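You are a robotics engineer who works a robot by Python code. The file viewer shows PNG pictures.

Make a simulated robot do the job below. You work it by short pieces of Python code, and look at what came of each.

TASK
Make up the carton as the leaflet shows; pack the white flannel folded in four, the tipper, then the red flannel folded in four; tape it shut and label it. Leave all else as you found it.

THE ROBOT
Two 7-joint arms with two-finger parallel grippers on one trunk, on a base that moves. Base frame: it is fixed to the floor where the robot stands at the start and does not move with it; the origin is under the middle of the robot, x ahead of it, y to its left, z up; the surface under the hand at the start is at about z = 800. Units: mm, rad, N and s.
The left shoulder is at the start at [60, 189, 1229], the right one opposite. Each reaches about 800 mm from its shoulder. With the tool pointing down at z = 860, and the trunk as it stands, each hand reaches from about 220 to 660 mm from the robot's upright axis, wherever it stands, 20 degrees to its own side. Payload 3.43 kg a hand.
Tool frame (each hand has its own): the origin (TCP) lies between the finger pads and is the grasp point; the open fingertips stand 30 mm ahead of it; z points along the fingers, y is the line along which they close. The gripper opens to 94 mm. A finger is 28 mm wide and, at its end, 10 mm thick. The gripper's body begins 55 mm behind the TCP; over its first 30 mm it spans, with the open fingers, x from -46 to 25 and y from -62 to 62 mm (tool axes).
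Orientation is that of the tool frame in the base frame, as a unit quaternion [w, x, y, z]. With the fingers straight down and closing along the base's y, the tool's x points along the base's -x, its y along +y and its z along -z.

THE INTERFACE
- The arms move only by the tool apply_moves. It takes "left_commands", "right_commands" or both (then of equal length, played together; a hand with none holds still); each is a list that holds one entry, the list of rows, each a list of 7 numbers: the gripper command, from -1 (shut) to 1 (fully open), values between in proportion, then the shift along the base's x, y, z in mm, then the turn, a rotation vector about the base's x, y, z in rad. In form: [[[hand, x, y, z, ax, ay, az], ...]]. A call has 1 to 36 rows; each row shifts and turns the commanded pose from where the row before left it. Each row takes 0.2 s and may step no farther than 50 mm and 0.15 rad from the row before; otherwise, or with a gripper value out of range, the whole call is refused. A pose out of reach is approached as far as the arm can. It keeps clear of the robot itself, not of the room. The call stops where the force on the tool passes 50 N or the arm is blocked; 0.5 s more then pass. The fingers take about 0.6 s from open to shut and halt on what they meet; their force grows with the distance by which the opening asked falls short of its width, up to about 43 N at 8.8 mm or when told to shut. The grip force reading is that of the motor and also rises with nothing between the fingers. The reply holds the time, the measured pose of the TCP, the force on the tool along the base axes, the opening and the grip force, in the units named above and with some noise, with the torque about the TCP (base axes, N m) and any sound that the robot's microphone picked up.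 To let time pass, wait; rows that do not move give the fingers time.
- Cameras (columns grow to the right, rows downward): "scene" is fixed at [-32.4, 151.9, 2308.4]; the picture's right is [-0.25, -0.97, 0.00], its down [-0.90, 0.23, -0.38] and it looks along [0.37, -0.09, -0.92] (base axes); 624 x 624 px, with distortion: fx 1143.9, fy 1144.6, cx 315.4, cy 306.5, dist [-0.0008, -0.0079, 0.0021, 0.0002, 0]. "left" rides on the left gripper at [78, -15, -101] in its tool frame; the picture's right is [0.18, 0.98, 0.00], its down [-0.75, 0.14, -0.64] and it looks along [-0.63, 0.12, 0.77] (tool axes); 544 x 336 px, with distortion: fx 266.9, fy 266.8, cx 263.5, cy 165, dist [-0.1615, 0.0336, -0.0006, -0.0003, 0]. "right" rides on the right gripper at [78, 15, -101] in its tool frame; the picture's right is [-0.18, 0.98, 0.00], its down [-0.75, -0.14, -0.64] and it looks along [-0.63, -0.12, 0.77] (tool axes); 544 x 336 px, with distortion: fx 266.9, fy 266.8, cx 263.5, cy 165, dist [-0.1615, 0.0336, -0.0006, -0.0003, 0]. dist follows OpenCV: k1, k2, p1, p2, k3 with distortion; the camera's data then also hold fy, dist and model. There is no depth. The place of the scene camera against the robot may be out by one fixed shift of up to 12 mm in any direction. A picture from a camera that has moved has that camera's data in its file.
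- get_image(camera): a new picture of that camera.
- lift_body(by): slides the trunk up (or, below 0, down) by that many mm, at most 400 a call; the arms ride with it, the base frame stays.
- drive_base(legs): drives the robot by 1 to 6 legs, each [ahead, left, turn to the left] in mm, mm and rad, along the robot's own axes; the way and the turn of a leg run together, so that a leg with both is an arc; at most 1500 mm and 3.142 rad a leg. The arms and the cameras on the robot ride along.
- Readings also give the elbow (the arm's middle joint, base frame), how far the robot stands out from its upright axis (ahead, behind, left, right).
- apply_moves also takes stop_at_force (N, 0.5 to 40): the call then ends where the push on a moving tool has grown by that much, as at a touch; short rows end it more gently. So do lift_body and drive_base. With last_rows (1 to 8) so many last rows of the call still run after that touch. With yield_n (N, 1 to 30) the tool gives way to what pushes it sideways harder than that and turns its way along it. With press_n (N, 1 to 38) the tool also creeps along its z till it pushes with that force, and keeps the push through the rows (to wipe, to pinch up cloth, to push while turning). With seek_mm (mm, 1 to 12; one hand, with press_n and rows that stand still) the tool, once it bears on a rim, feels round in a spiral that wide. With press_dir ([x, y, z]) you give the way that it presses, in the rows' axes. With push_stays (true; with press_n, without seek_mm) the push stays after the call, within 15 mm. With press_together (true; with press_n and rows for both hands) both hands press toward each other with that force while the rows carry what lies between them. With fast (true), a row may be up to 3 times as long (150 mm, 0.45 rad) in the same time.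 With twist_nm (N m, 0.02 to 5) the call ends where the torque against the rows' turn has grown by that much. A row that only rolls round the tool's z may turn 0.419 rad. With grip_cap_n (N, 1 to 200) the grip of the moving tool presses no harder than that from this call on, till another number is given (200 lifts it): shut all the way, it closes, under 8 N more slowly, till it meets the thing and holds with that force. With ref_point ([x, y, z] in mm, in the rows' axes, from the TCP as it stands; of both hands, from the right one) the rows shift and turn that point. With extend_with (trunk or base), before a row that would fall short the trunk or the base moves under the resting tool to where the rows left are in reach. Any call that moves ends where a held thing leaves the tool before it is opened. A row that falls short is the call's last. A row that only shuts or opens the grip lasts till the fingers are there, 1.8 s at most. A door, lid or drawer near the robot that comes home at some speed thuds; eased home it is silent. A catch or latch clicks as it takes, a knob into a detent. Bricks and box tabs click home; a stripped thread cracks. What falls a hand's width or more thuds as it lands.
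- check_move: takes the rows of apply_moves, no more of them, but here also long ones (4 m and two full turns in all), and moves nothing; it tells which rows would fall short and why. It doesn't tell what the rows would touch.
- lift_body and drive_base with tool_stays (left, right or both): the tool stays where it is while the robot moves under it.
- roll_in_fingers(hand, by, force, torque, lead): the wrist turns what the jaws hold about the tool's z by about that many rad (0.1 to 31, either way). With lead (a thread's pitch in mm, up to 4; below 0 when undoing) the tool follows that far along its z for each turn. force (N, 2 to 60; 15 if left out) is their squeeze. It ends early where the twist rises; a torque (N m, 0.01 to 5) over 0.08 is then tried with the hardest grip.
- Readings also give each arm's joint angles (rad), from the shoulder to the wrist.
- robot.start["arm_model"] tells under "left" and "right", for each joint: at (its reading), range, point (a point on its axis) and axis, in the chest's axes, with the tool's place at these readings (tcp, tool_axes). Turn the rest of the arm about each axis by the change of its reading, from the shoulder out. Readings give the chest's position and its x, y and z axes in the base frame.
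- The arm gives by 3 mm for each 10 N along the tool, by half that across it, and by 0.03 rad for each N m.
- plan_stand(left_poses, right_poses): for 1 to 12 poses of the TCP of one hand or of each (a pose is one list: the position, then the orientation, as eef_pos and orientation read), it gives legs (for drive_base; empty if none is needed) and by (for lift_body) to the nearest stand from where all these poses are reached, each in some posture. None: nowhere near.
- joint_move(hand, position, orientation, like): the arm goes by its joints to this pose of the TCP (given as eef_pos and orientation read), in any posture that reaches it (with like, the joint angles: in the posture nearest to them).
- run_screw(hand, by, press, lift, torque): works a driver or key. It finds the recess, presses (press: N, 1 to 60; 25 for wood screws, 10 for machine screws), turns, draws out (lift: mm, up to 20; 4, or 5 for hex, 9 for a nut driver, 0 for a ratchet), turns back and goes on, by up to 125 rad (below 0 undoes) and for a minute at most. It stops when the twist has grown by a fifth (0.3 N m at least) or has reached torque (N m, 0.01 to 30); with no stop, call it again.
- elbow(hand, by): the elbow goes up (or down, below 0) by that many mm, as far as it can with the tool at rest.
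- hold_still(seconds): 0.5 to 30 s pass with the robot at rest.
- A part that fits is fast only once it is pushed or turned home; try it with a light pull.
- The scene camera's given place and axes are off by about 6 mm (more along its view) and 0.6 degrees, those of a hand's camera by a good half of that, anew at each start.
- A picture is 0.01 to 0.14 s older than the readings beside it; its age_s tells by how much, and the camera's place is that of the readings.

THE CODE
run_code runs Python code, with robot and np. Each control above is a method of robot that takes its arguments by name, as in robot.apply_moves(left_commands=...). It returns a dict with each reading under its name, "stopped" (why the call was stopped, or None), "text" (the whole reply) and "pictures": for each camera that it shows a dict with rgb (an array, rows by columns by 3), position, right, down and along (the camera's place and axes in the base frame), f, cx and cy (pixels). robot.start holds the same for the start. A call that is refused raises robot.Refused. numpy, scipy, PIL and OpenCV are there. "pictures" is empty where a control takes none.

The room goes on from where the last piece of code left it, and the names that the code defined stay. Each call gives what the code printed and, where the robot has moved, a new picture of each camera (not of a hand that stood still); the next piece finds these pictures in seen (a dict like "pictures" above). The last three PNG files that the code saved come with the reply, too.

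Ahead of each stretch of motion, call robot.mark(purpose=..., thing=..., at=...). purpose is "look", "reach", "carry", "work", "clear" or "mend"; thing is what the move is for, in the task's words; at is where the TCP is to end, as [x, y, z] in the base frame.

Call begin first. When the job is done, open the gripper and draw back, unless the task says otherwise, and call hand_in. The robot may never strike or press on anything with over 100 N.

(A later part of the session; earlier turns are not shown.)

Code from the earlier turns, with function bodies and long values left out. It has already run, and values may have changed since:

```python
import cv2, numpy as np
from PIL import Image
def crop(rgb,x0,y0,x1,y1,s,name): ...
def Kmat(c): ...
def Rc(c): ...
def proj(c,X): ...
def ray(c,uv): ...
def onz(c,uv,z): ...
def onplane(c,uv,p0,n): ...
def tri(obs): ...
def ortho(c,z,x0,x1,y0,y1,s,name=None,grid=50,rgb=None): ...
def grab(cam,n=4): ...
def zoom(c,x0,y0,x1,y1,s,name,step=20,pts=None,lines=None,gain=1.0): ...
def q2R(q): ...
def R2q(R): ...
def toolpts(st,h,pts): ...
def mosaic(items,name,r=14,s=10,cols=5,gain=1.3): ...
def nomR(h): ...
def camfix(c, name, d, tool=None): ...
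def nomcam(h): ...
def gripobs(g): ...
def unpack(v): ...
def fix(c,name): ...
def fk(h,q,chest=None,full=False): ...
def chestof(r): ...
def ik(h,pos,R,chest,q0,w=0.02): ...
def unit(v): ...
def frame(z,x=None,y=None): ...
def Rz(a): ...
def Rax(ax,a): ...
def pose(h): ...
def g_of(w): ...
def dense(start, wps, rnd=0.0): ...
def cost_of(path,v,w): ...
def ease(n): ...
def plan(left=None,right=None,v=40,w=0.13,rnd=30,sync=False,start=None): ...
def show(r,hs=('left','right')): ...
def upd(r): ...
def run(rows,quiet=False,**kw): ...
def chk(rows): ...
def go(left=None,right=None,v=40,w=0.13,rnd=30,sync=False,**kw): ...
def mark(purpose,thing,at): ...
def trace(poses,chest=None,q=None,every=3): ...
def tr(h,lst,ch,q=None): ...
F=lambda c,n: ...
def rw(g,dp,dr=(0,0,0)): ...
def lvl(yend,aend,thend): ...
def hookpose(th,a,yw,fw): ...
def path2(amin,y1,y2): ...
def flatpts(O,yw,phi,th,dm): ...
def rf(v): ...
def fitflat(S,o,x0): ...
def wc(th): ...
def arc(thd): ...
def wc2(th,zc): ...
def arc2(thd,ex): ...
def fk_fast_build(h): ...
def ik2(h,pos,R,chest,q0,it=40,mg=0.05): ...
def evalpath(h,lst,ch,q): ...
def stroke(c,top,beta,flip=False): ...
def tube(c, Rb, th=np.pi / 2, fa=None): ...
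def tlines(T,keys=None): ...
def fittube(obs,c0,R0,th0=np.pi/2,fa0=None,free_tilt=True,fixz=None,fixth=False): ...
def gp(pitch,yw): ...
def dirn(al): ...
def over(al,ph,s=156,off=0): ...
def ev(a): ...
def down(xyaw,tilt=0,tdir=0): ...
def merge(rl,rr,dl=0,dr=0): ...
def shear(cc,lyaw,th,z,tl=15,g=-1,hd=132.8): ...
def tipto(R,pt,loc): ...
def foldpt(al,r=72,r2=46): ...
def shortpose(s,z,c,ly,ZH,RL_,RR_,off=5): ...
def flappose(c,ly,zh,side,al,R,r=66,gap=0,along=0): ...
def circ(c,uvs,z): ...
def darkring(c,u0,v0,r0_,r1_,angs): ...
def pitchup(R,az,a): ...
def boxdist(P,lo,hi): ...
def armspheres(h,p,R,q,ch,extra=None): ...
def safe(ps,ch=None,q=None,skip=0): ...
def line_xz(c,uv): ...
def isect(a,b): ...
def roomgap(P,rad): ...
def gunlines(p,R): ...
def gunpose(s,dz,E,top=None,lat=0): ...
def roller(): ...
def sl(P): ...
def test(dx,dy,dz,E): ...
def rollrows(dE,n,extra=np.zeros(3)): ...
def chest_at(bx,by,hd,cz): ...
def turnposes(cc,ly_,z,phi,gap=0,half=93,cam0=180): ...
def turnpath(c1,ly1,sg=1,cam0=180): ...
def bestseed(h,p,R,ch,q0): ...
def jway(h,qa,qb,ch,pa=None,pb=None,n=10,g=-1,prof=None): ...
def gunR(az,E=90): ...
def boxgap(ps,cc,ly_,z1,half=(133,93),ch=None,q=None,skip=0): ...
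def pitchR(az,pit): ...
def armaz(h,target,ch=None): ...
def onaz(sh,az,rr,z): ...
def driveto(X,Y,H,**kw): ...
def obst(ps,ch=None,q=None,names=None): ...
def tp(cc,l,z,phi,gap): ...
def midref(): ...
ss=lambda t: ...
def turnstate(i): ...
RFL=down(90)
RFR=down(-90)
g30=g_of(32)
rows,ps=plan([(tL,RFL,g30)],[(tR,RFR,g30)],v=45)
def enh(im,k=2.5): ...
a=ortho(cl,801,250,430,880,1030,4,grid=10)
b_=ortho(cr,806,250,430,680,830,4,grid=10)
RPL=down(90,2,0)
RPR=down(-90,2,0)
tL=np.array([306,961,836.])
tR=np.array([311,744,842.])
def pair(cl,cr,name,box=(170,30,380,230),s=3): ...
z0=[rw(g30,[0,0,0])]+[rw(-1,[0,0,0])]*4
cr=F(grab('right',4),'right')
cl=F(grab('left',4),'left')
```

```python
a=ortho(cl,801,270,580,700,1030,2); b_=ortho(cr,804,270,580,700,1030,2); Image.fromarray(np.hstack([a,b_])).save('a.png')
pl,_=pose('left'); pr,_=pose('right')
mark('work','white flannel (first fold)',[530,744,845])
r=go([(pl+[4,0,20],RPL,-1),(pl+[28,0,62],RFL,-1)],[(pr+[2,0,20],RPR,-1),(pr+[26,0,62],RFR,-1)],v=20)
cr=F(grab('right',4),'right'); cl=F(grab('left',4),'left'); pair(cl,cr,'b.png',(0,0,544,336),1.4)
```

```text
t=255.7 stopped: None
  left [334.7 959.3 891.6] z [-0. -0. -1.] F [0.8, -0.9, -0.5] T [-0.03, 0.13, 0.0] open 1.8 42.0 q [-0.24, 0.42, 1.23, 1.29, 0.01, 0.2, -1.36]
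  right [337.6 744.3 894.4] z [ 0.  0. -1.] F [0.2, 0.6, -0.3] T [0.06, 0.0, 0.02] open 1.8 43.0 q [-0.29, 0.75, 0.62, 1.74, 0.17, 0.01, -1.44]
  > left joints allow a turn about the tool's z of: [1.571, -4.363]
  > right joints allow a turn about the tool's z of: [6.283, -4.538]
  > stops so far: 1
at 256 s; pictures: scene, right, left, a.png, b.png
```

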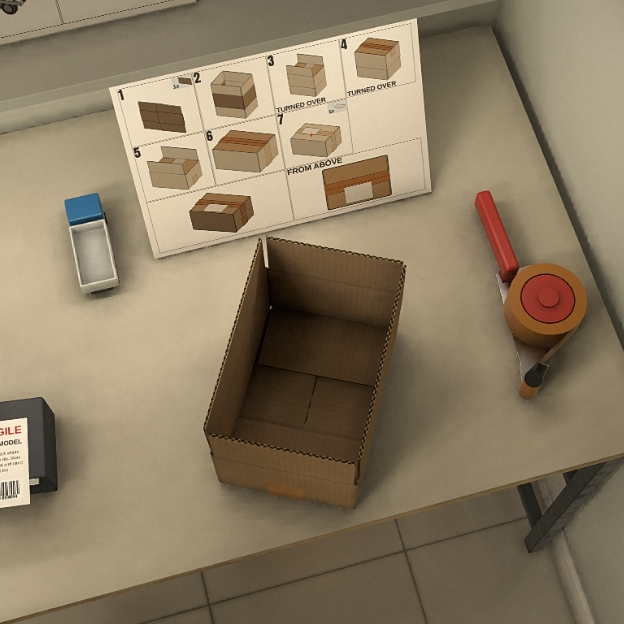

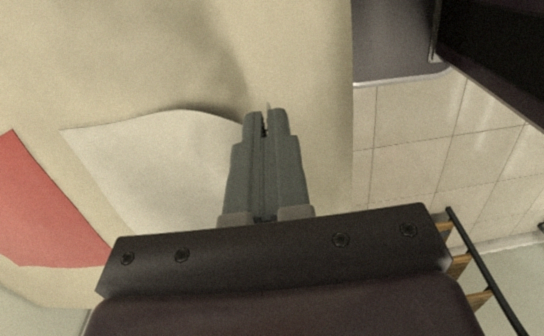

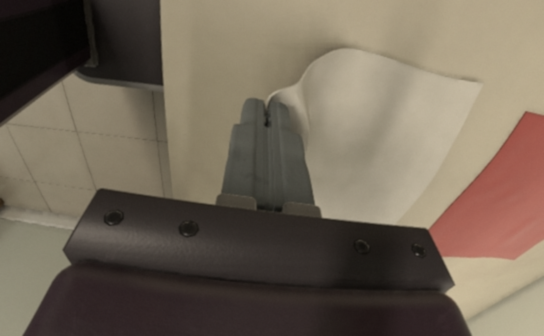

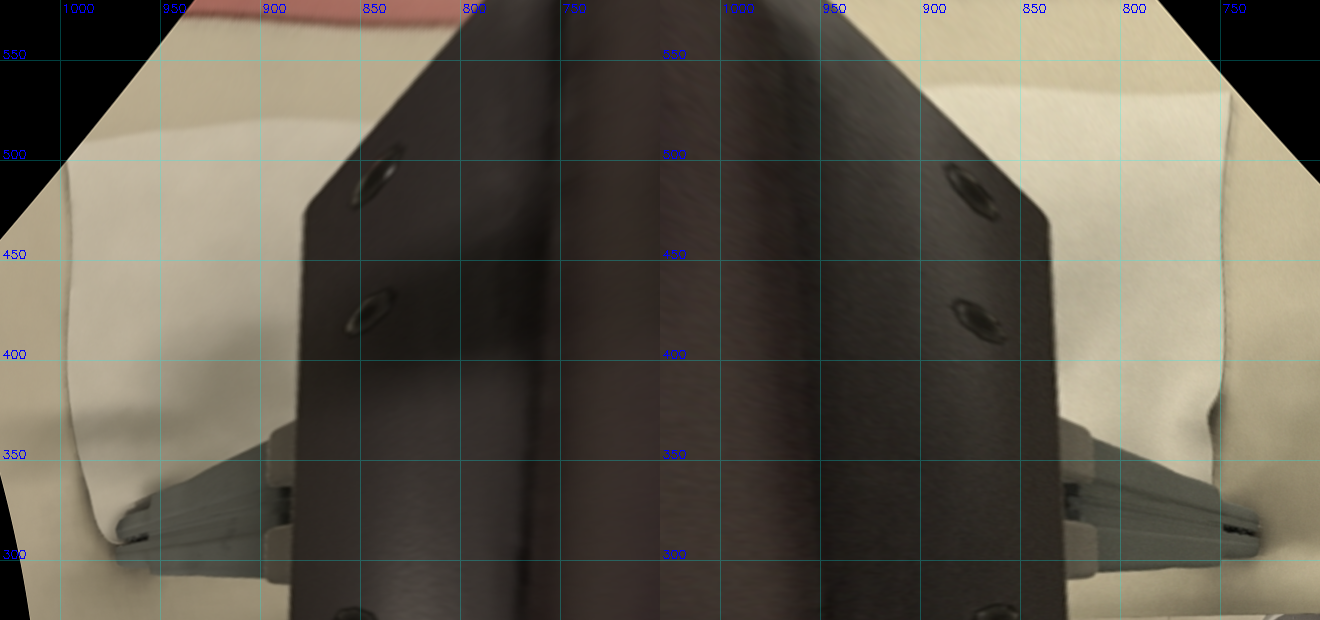

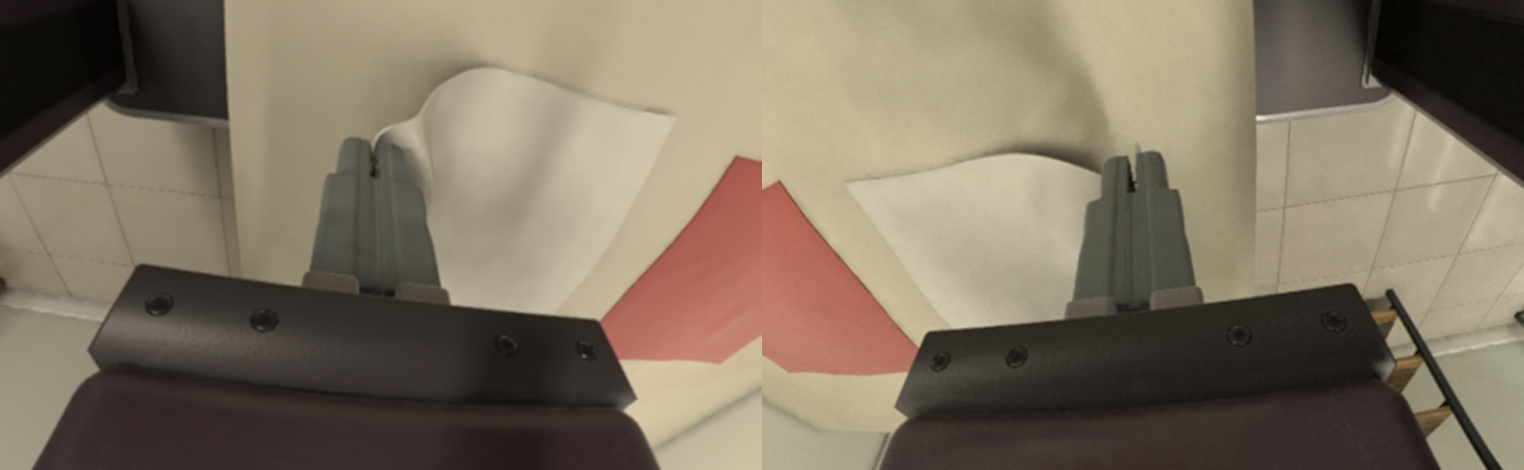

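```python
fl=onz(cl,(675/1.4,116/1.4),801); fr=onz(cr,((846-762)/1.4,183/1.4),804); print(fl,fr)
xl,xr=fl[0],fr[0]; yl,yr=fl[1]-13,fr[1]+16; print(yl-yr)
ym=(yl+yr)/2; hw=min((yl-yr)/2,110)
wl=[(np.array([xl-150,(959+ym+hw)/2,915]),RFL,-1),(np.array([xl-115,ym+hw,920]),RFL,-1),(np.array([xl-70,ym+hw,900]),RFL,-1)]
wr=[(np.array([xr-165,(744+ym-hw)/2,918]),RFR,-1),(np.array([xr-120,ym-hw,923]),RFR,-1),(np.array([xr-70,ym-hw,903]),RFR,-1)]
r=go(wl,wr,v=22,sync=True)
cr=F(grab('right',4),'right'); cl=F(grab('left',4),'left'); pair(cl,cr,'b.png',(0,0,544,336),1.4)
a=ortho(cl,801,300,620,740,1060,2); b_=ortho(cr,804,300,620,680,1000,2); Image.fromarray(np.hstack([a,b_])).save('a.png')
```

```text
[510.375 997.122 801.   ] [534.473 746.388 804.   ]
221.73338600316833
t=257.7 stopped: None
  left [441.3 983.5 899.5] z [-0.  0. -1.] F [0.8, -3.9, 0.0] T [-0.19, 0.07, -0.02] open 1.8 42.8 q [-0.12, 0.68, 0.98, 1.02, 0.0, 0.46, -1.46]
  right [465.2 763.8 903.3] z [-0.  0. -1.] F [-0.5, 4.0, -0.1] T [0.12, -0.04, 0.04] open 1.8 43.0 q [-0.25, 1.04, 0.29, 1.4, 0.01, 0.42, -1.33]
  > left joints allow a turn about the tool's z of: [1.571, -4.363]
  > right joints allow a turn about the tool's z of: [4.189, -1.571]
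  > stops so far: 1
at 258 s; pictures: scene, right, left, b.png, a.png
```

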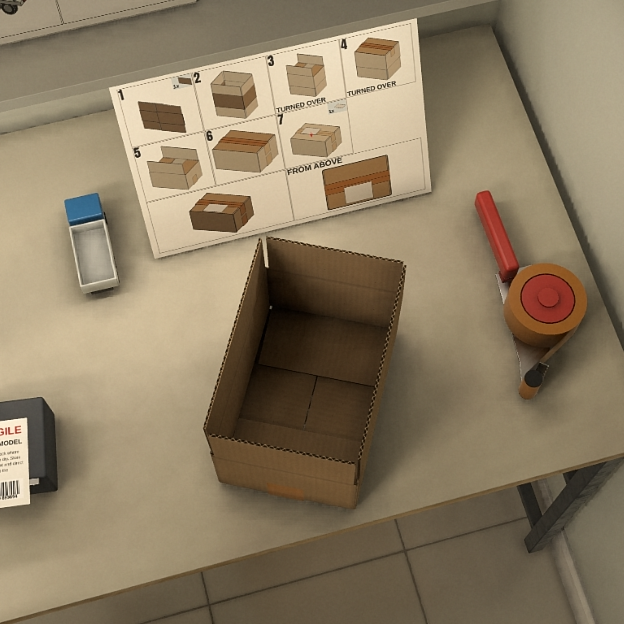

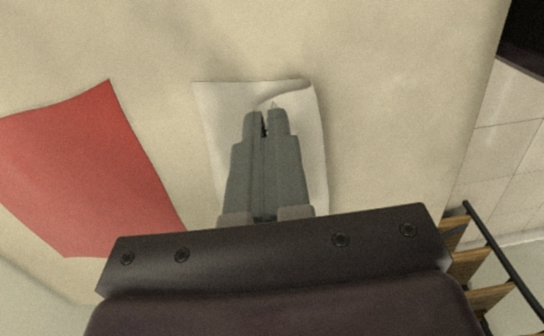

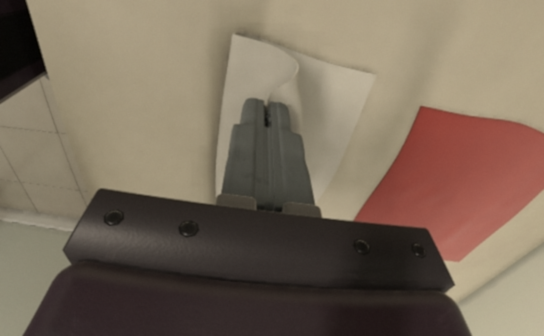

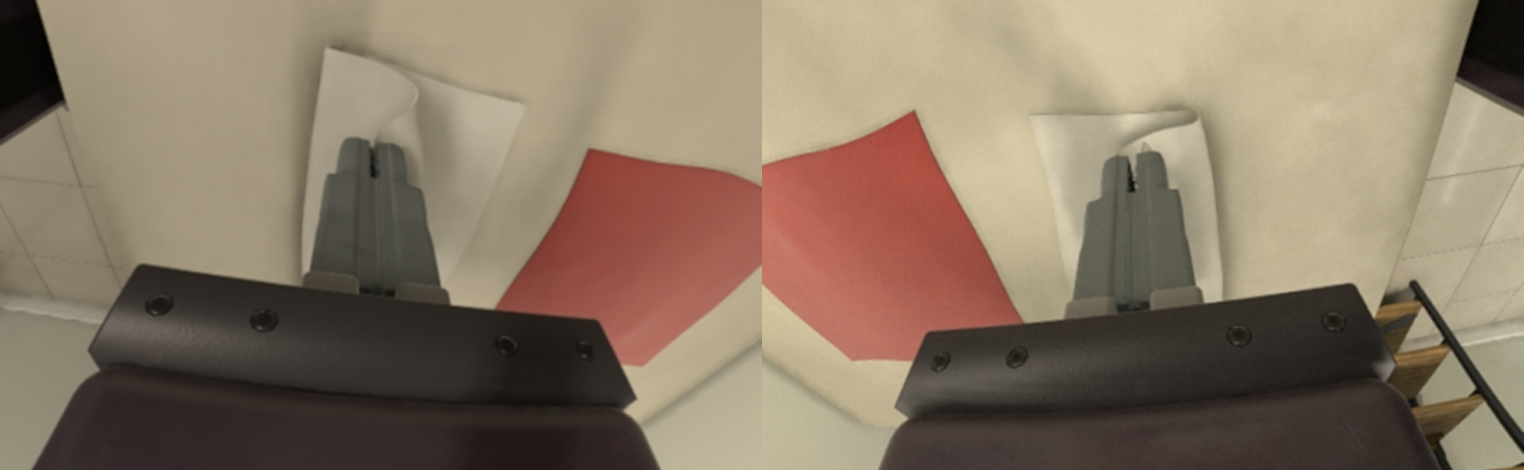

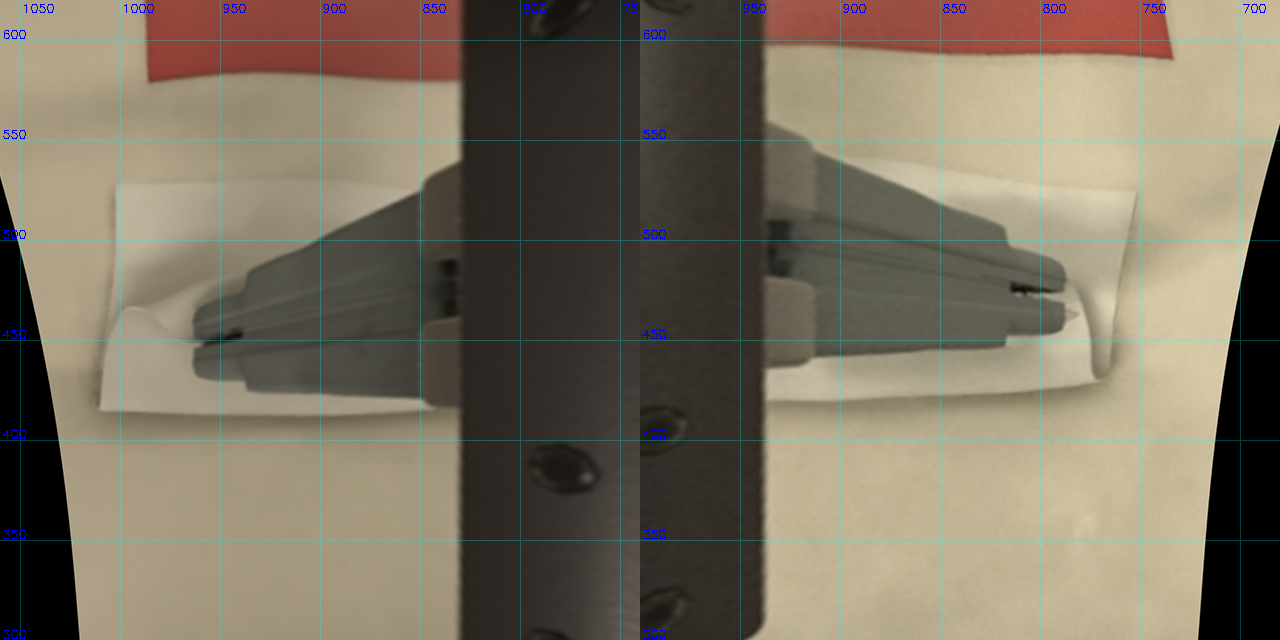

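```python
wl=[(np.array([480,984,878.]),RFL,-1),(np.array([510,984,850.]),RFL,-1)]
wr=[(np.array([488,769,880.]),RFR,-1),(np.array([507,769,853.]),RFR,-1)]
r=go(wl,wr,v=18,sync=True)
def both(x0=350,x1=600,yl=(830,1060),yr=(700,930),zl=801,zr=804,s=2.6):
    global cl,cr
    cr=F(grab('right',4),'right'); cl=F(grab('left',4),'left'); pair(cl,cr,'b.png',(0,0,544,336),1.4)
    a=ortho(cl,zl,x0,x1,*yl,s,grid=20); b_=ortho(cr,zr,x0,x1,*yr,s,grid=20); Image.fromarray(np.hstack([a,b_])).save('a.png')
both()
```

```text
t=259.5 stopped: None
  left [509.5 984.  850.3] z [-0.  0. -1.] F [0.2, -1.7, -0.6] T [-0.09, 0.05, -0.01] open 1.8 42.6 q [-0.1, 1.12, 0.71, 0.68, -0.0, 0.63, -1.48]
  right [506.2 768.8 852.5] z [ 0. -0. -1.] F [0.1, 1.6, -0.1] T [0.08, -0.02, 0.03] open 1.8 43.5 q [-0.24, 1.31, 0.2, 1.1, -0.01, 0.53, -1.31]
  > left joints allow a turn about the tool's z of: [1.396, -4.363]
  > right joints allow a turn about the tool's z of: [4.189, -1.571]
  > stops so far: 1
at 260 s; pictures: scene, right, left, b.png, a.png
```

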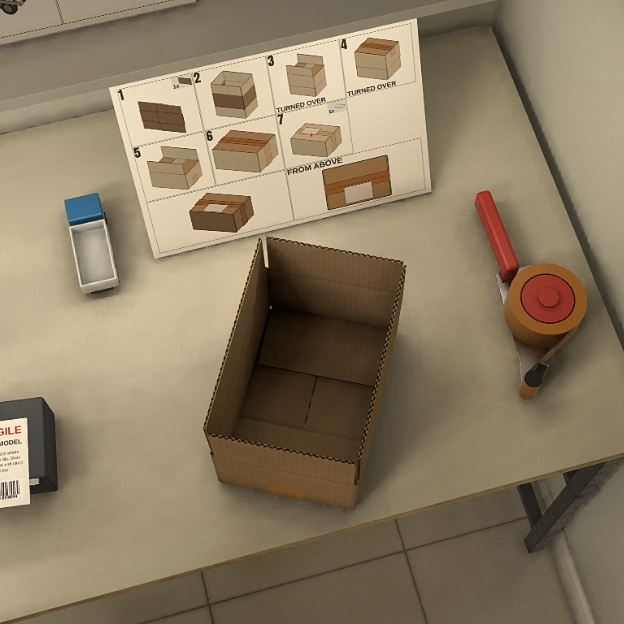

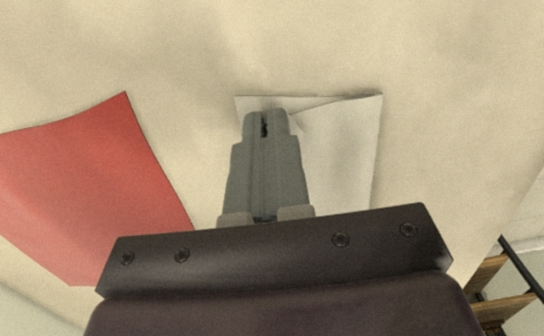

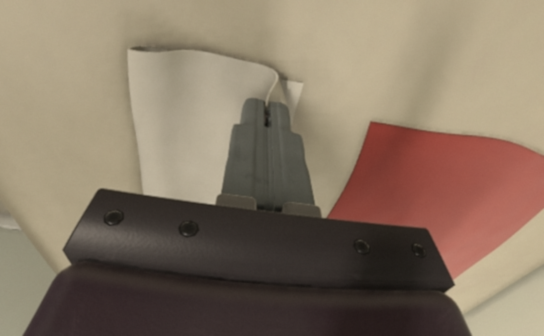

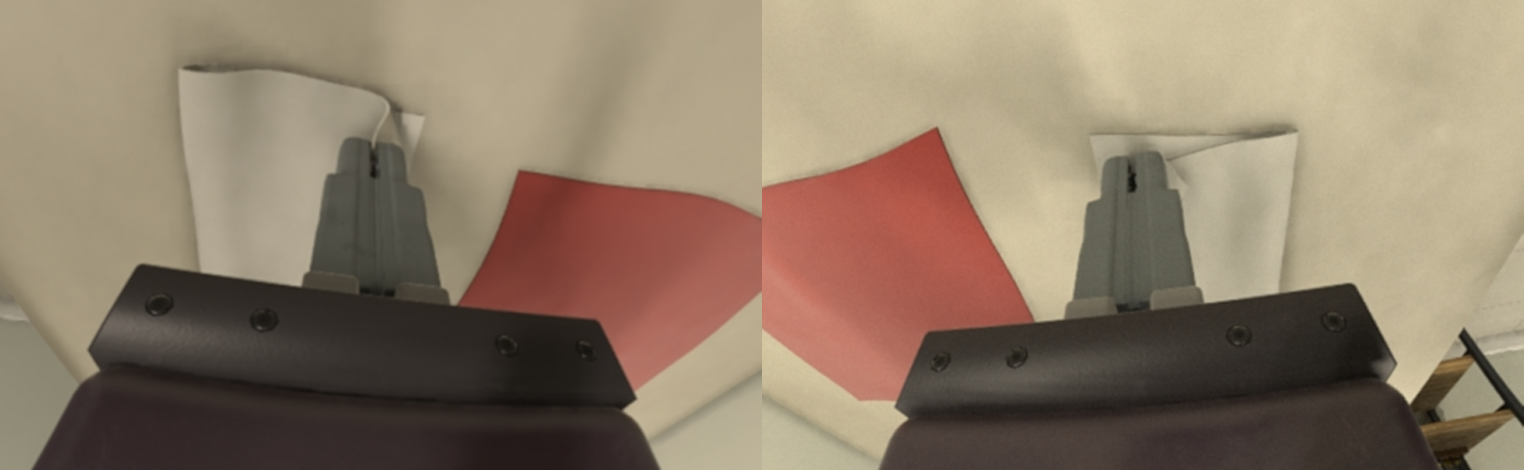

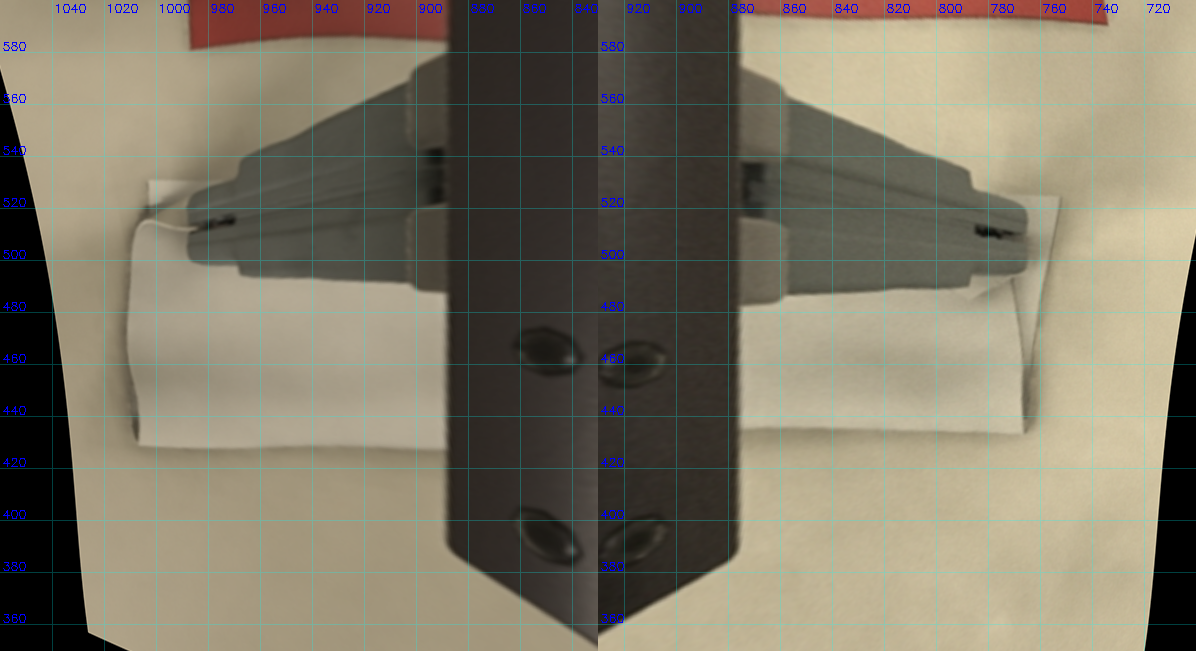

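```python
cr=F(grab('right',16),'right'); cl=F(grab('left',16),'left')
def tiles(items,name,s=6,k=1.6):
    out=[]
    for c_,(x0,y0,x1,y1) in items:
        im=c_['rgb'][y0:y1,x0:x1].astype(float); im=np.clip((im-im.mean())*k+140,0,255).astype(np.uint8); out.append(cv2.resize(im,None,fx=s,fy=s,interpolation=cv2.INTER_CUBIC))
    Image.fromarray(np.hstack(out)).save(name)
tiles([(cl,(210,40,330,160)),(cr,(220,70,340,190))],'a.png',s=6,k=2)
```

```text
at 260 s; pictures: a.png
```

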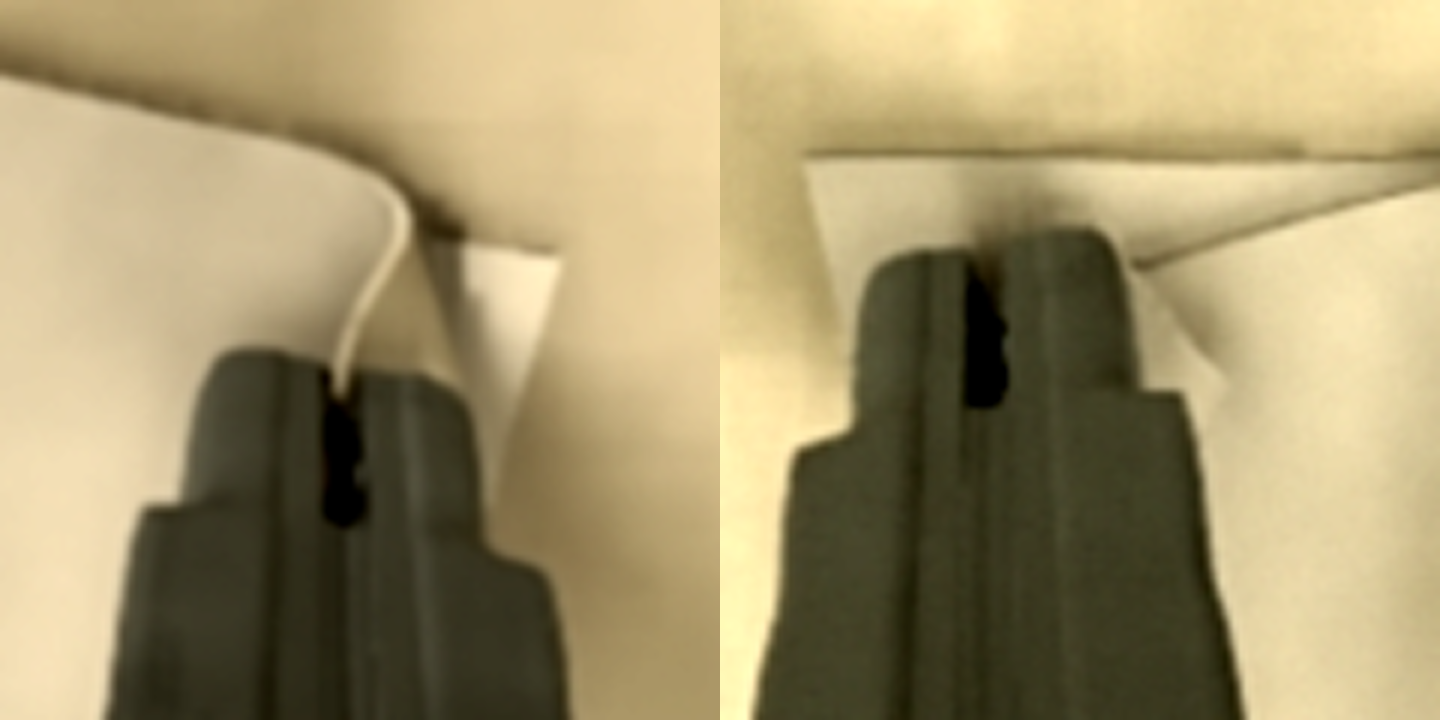

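```python
mark('mend','white flannel',[325,768,838])
wl=[(np.array([465,984,905.]),RFL,-1),(np.array([415,984,925.]),RFL,-1),(np.array([350,985,890.]),RFL,-1),(np.array([322,985,842.]),RFL,-1)]
wr=[(np.array([468,769,900.]),RFR,-1),(np.array([420,769,918.]),RFR,-1),(np.array([358,770,885.]),RFR,-1),(np.array([332,770,843.]),RFR,-1)]
r=go(wl,wr,v=24,sync=True); both(270,560,(830,1060),(700,930),s=2.4)
```

```text
t=262.5 stopped: None
  left [322.  984.6 842. ] z [ 0.01 -0.   -1.  ] F [0.6, -0.4, -0.1] T [-0.03, 0.09, 0.01] open 1.8 42.4 q [-0.16, 0.59, 1.24, 1.23, -0.01, 0.07, -1.4]
  right [331.8 769.8 842.8] z [-0. -0. -1.] F [0.0, 0.2, 0.1] T [0.05, -0.02, 0.02] open 1.8 43.1 q [-0.38, 0.88, 0.72, 1.53, -0.09, 0.01, -1.1]
  > left joints allow a turn about the tool's z of: [4.363, -4.363]
  > right joints allow a turn about the tool's z of: [6.283, -4.538]
  > stops so far: 1
at 263 s; pictures: scene, right, left, b.png, a.png
```

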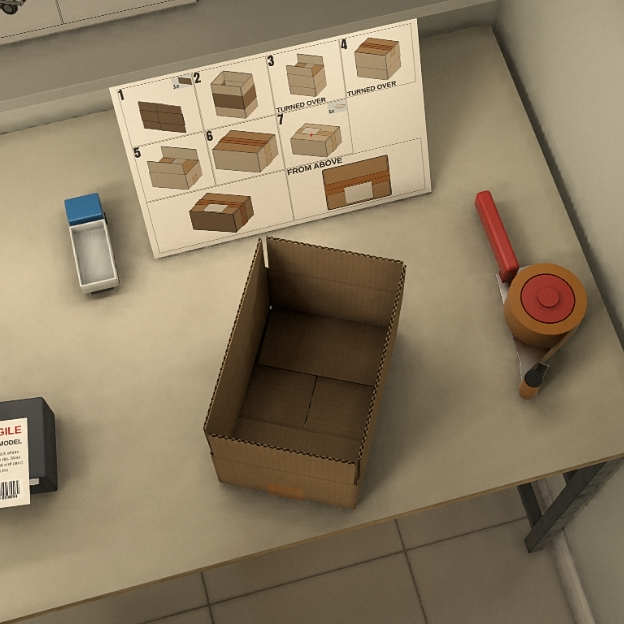

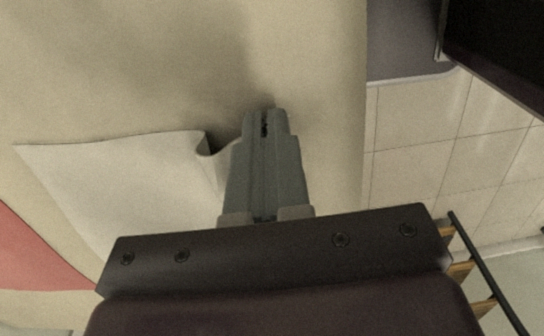

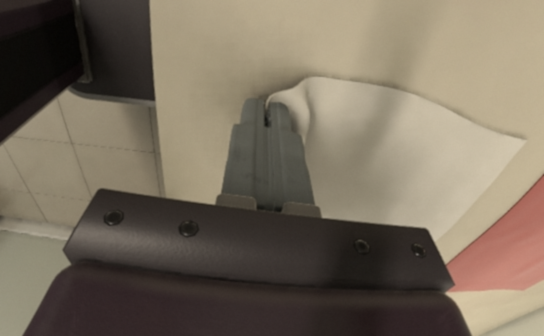

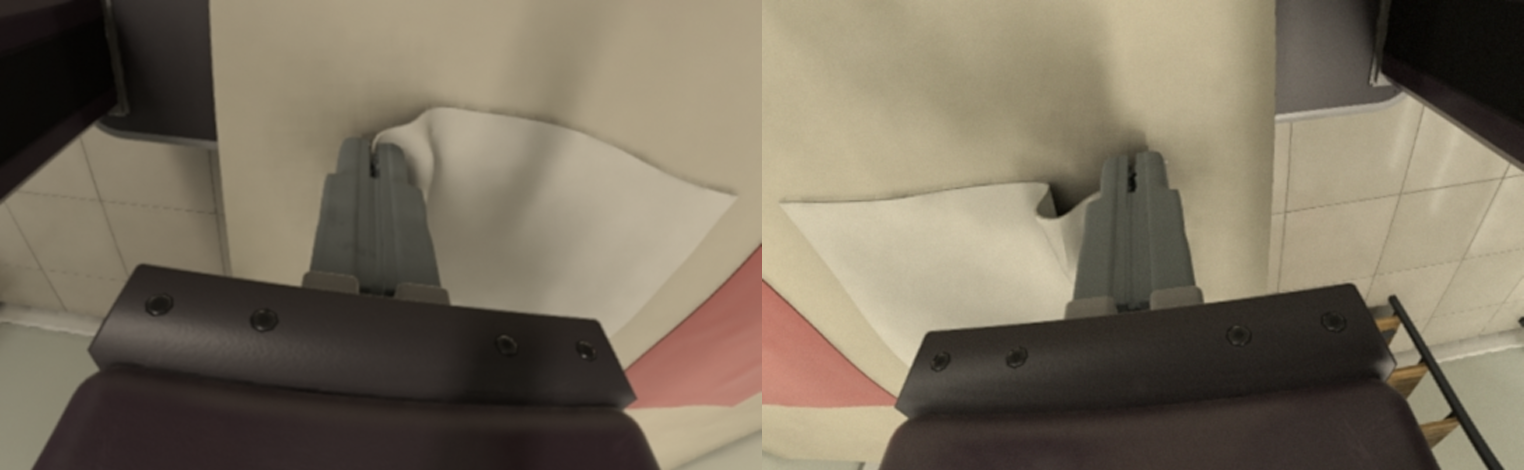

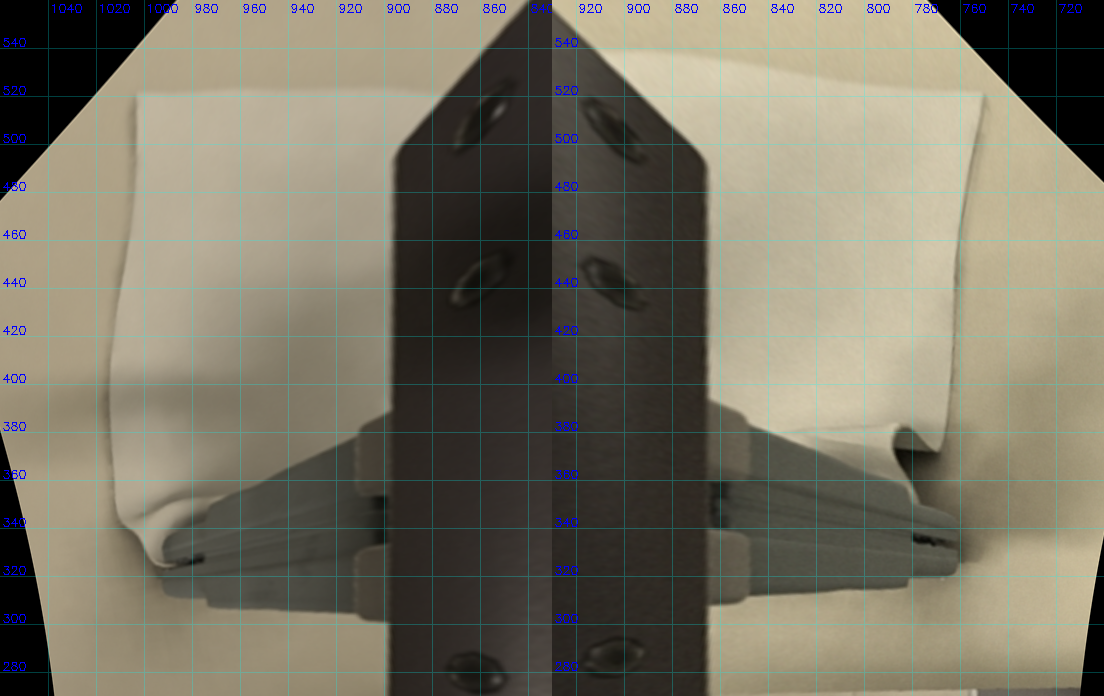

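```python
r=go([(np.array([314,987,840.]),RFL,-1)],[(np.array([308,772,842.]),RFR,-1)],v=12); both(260,550,(830,1060),(700,930),s=2.4)
```

```text
t=264.2 stopped: None
  left [314.  987.2 840. ] z [ 0. -0. -1.] F [0.6, -1.5, -0.3] T [-0.12, 0.14, -0.03] open 1.8 43.5 q [-0.16, 0.59, 1.25, 1.25, 0.01, 0.05, -1.42]
  right [307.5 771.5 842.9] z [-0. -0. -1.] F [0.5, 1.7, 0.1] T [0.08, 0.02, 0.02] open 1.8 42.8 q [-0.41, 0.7, 1.04, 1.37, -0.14, 0.03, -1.01]
  > left joints allow a turn about the tool's z of: [4.363, -6.283]
  > right joints allow a turn about the tool's z of: [6.283, -4.712]
  > stops so far: 1
at 264 s; pictures: scene, right, left, b.png, a.png
```

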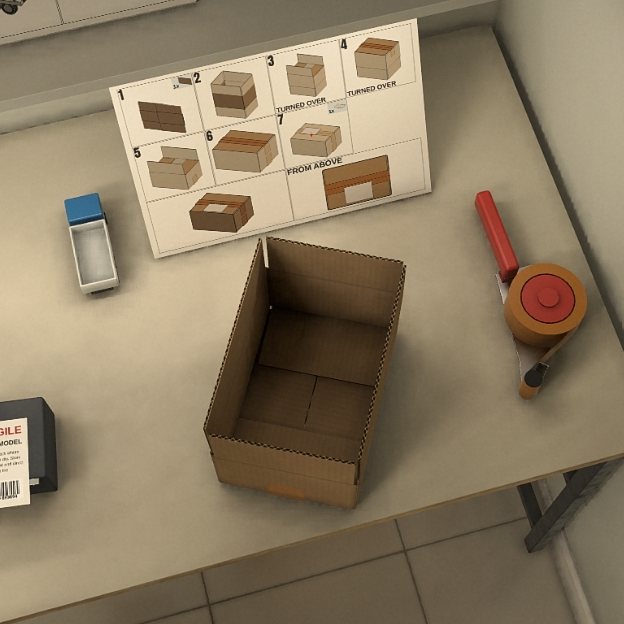

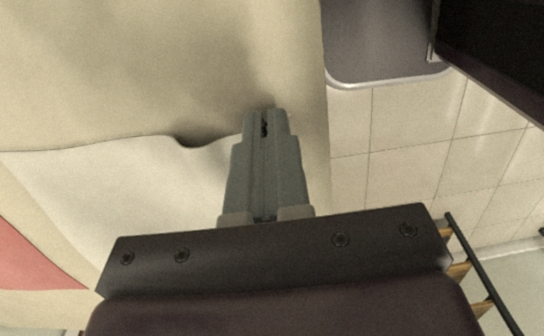

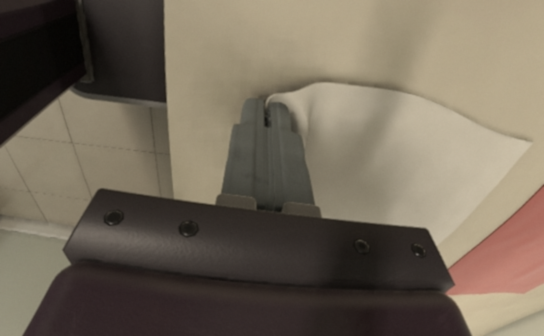

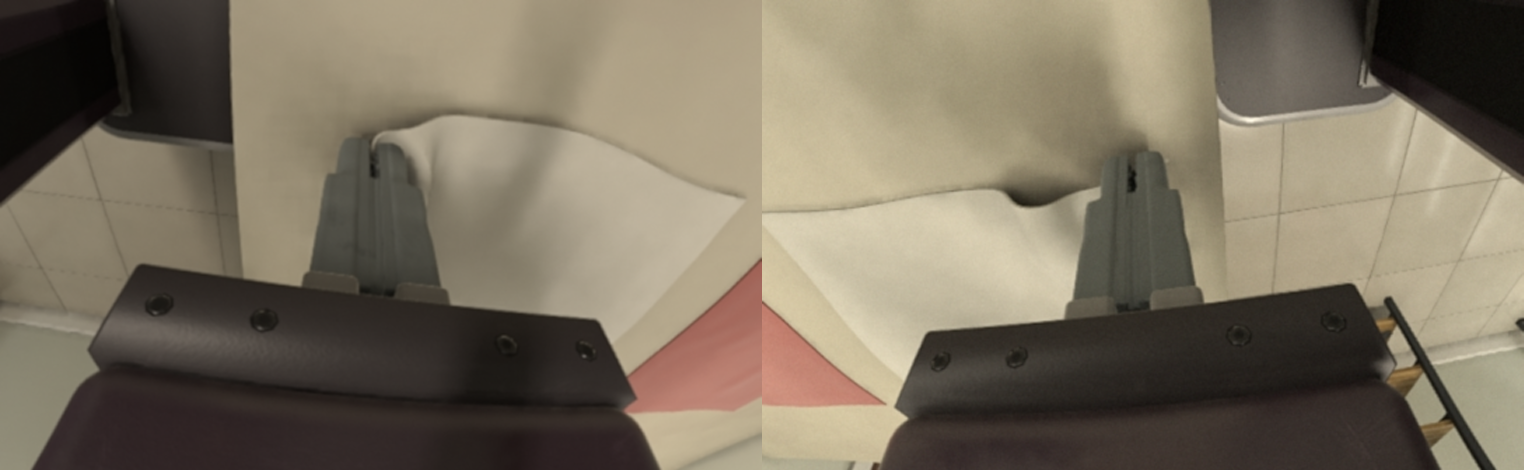

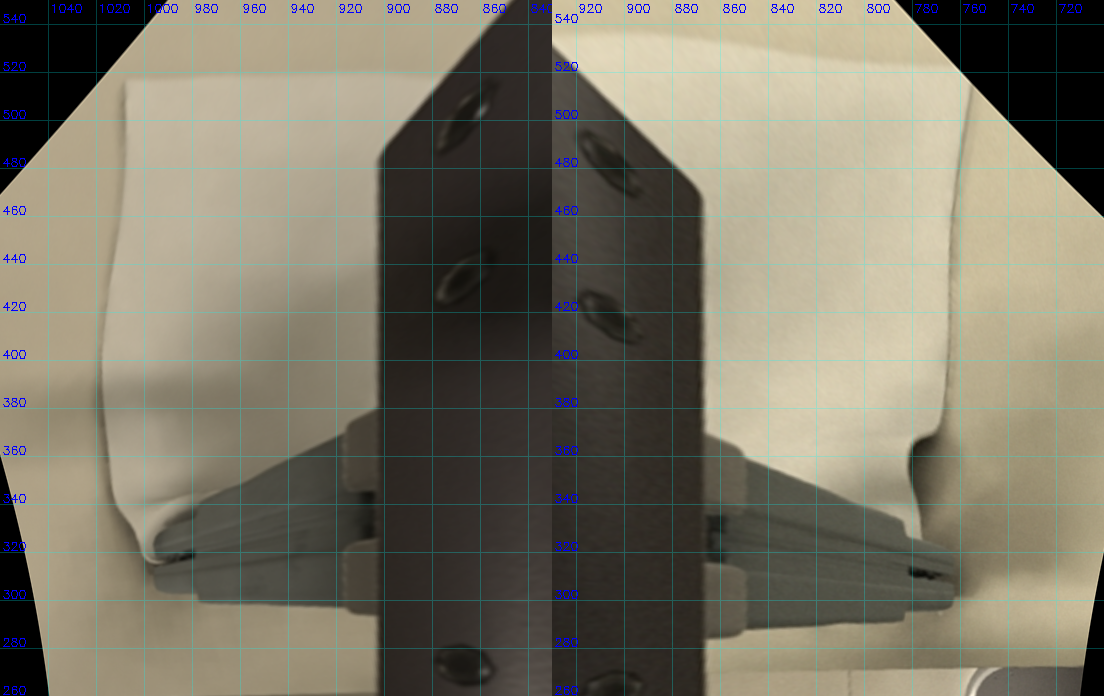

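```python
g26=g_of(26)
r=run({'right':[rw(g26,[0,0,0]),rw(g26,[0,0,4]),rw(g26,[-3,0,8]),rw(g26,[0,0,0])]}); both(260,550,(830,1060),(700,930),s=2.4)
ortho(cr,804,260,380,720,840,7,'c.png',grid=10);
```

```text
t=265.4 stopped: None
  right [304.9 771.6 854.7] z [-0. -0. -1.] F [0.0, -0.3, 0.1] T [0.04, -0.01, -0.02] open 25.8 0.1 q [-0.42, 0.68, 0.99, 1.46, -0.13, 0.01, -1.01]
  > right joints allow a turn about the tool's z of: [4.014, -4.712]
  > stops so far: 1
at 265 s; pictures: scene, right, b.png, a.png, c.png
```

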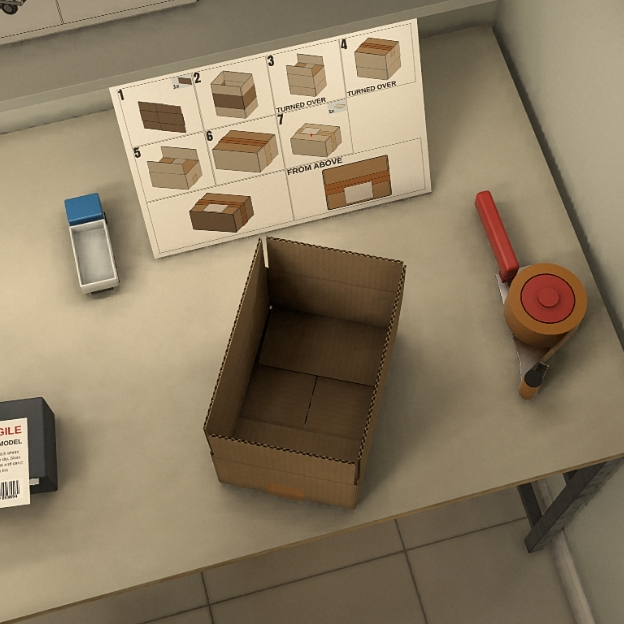

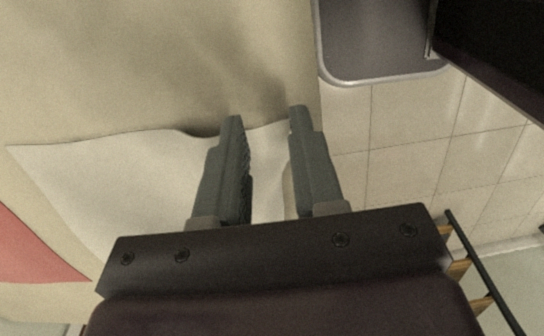

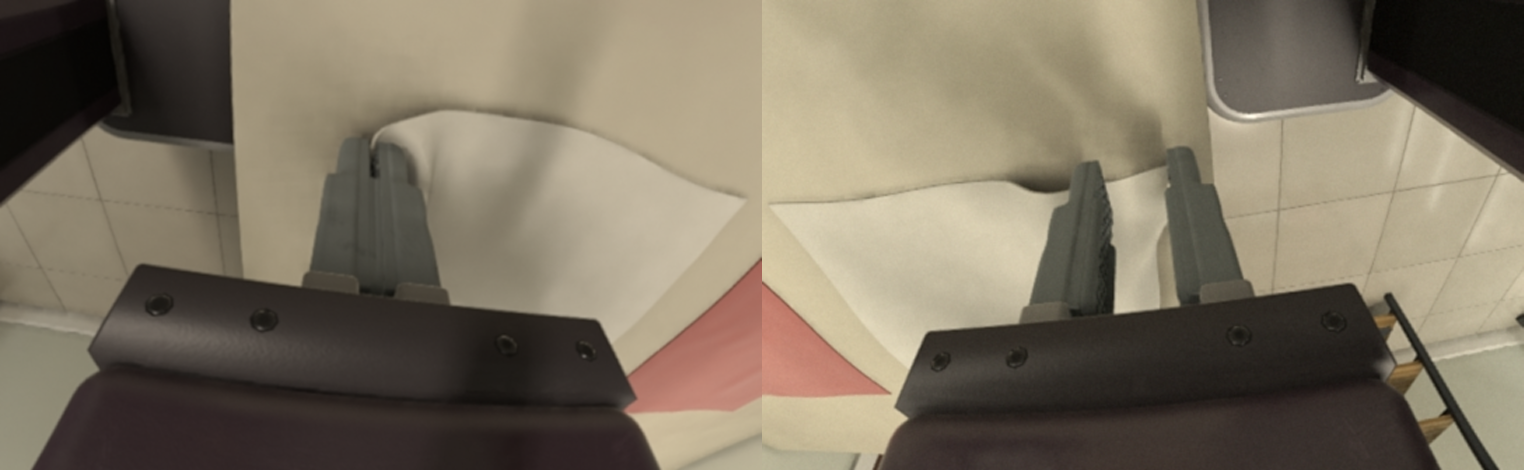

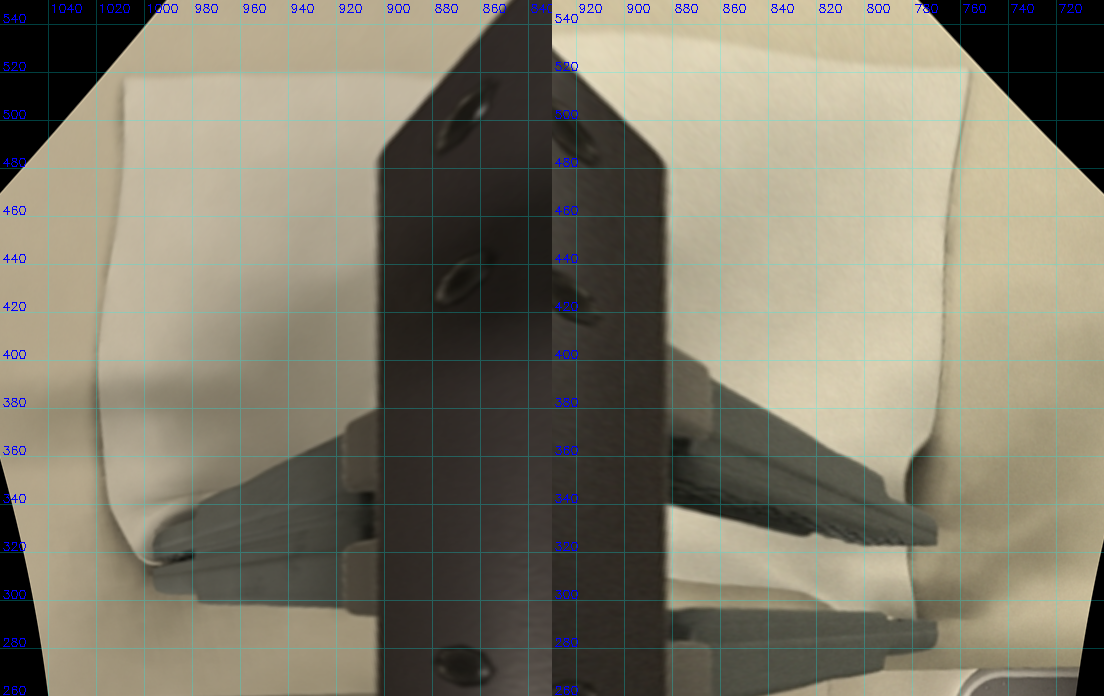

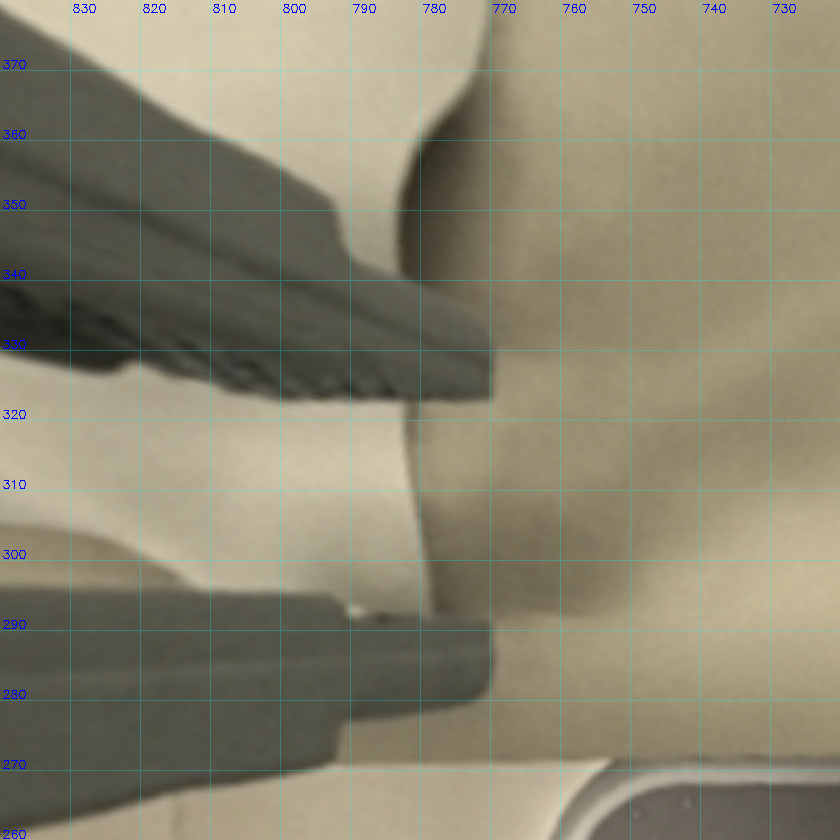

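```python
g28=g_of(29); RPR3=down(-90,3,0)
mark('mend','white flannel',[294,794,833])
r=go(right=[(np.array([295,790,850.]),RPR3,g28),(np.array([294,794,837.]),RPR3,g28)],v=15,rnd=5)
r=run({'right':[rw(g28,[0,0,0])]*6},press_n=7)
cr=F(grab('right',4),'right'); c_a=cr
r=run({'right':[rw(g_of(22),[0,0,0]),rw(g_of(15),[0,0,0]),rw(g_of(15),[0,0,0])]},press_n=7)
cr=F(grab('right',4),'right'); tiles([(c_a,(200,70,340,210)),(cr,(200,70,340,210))],'a.png',s=5,k=1.5)
```

```text
t=266.5 stopped: None
  right [294.8 793.6 836.6] z [ 0.05 -0.   -1.  ] F [0.1, -0.3, 0.1] T [0.04, 0.02, 0.0] open 28.8 0.1 q [-0.52, 0.5, 1.46, 1.04, -0.3, 0.1, -0.75]
  > right joints allow a turn about the tool's z of: [3.84, -4.712]
  > stops so far: 1
t=267.9 stopped: None
  right [294.1 793.7 833. ] z [ 0.05 -0.   -1.  ] F [1.6, -2.7, 7.0] T [0.02, 0.1, 0.02] open 28.8 0.0 q [-0.52, 0.52, 1.44, 1.03, -0.29, 0.1, -0.76]
  > right joints allow a turn about the tool's z of: [3.84, -4.712]
  > stops so far: 1
t=269.1 stopped: None
  right [294.4 793.9 833. ] z [ 0.05  0.   -1.  ] F [-1.0, 0.8, 6.4] T [0.09, -0.03, 0.02] open 14.5 0.1 q [-0.52, 0.52, 1.44, 1.03, -0.29, 0.09, -0.76]
  > right joints allow a turn about the tool's z of: [3.84, -4.712]
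  > stops so far: 1
at 269 s; pictures: scene, right, a.png
```

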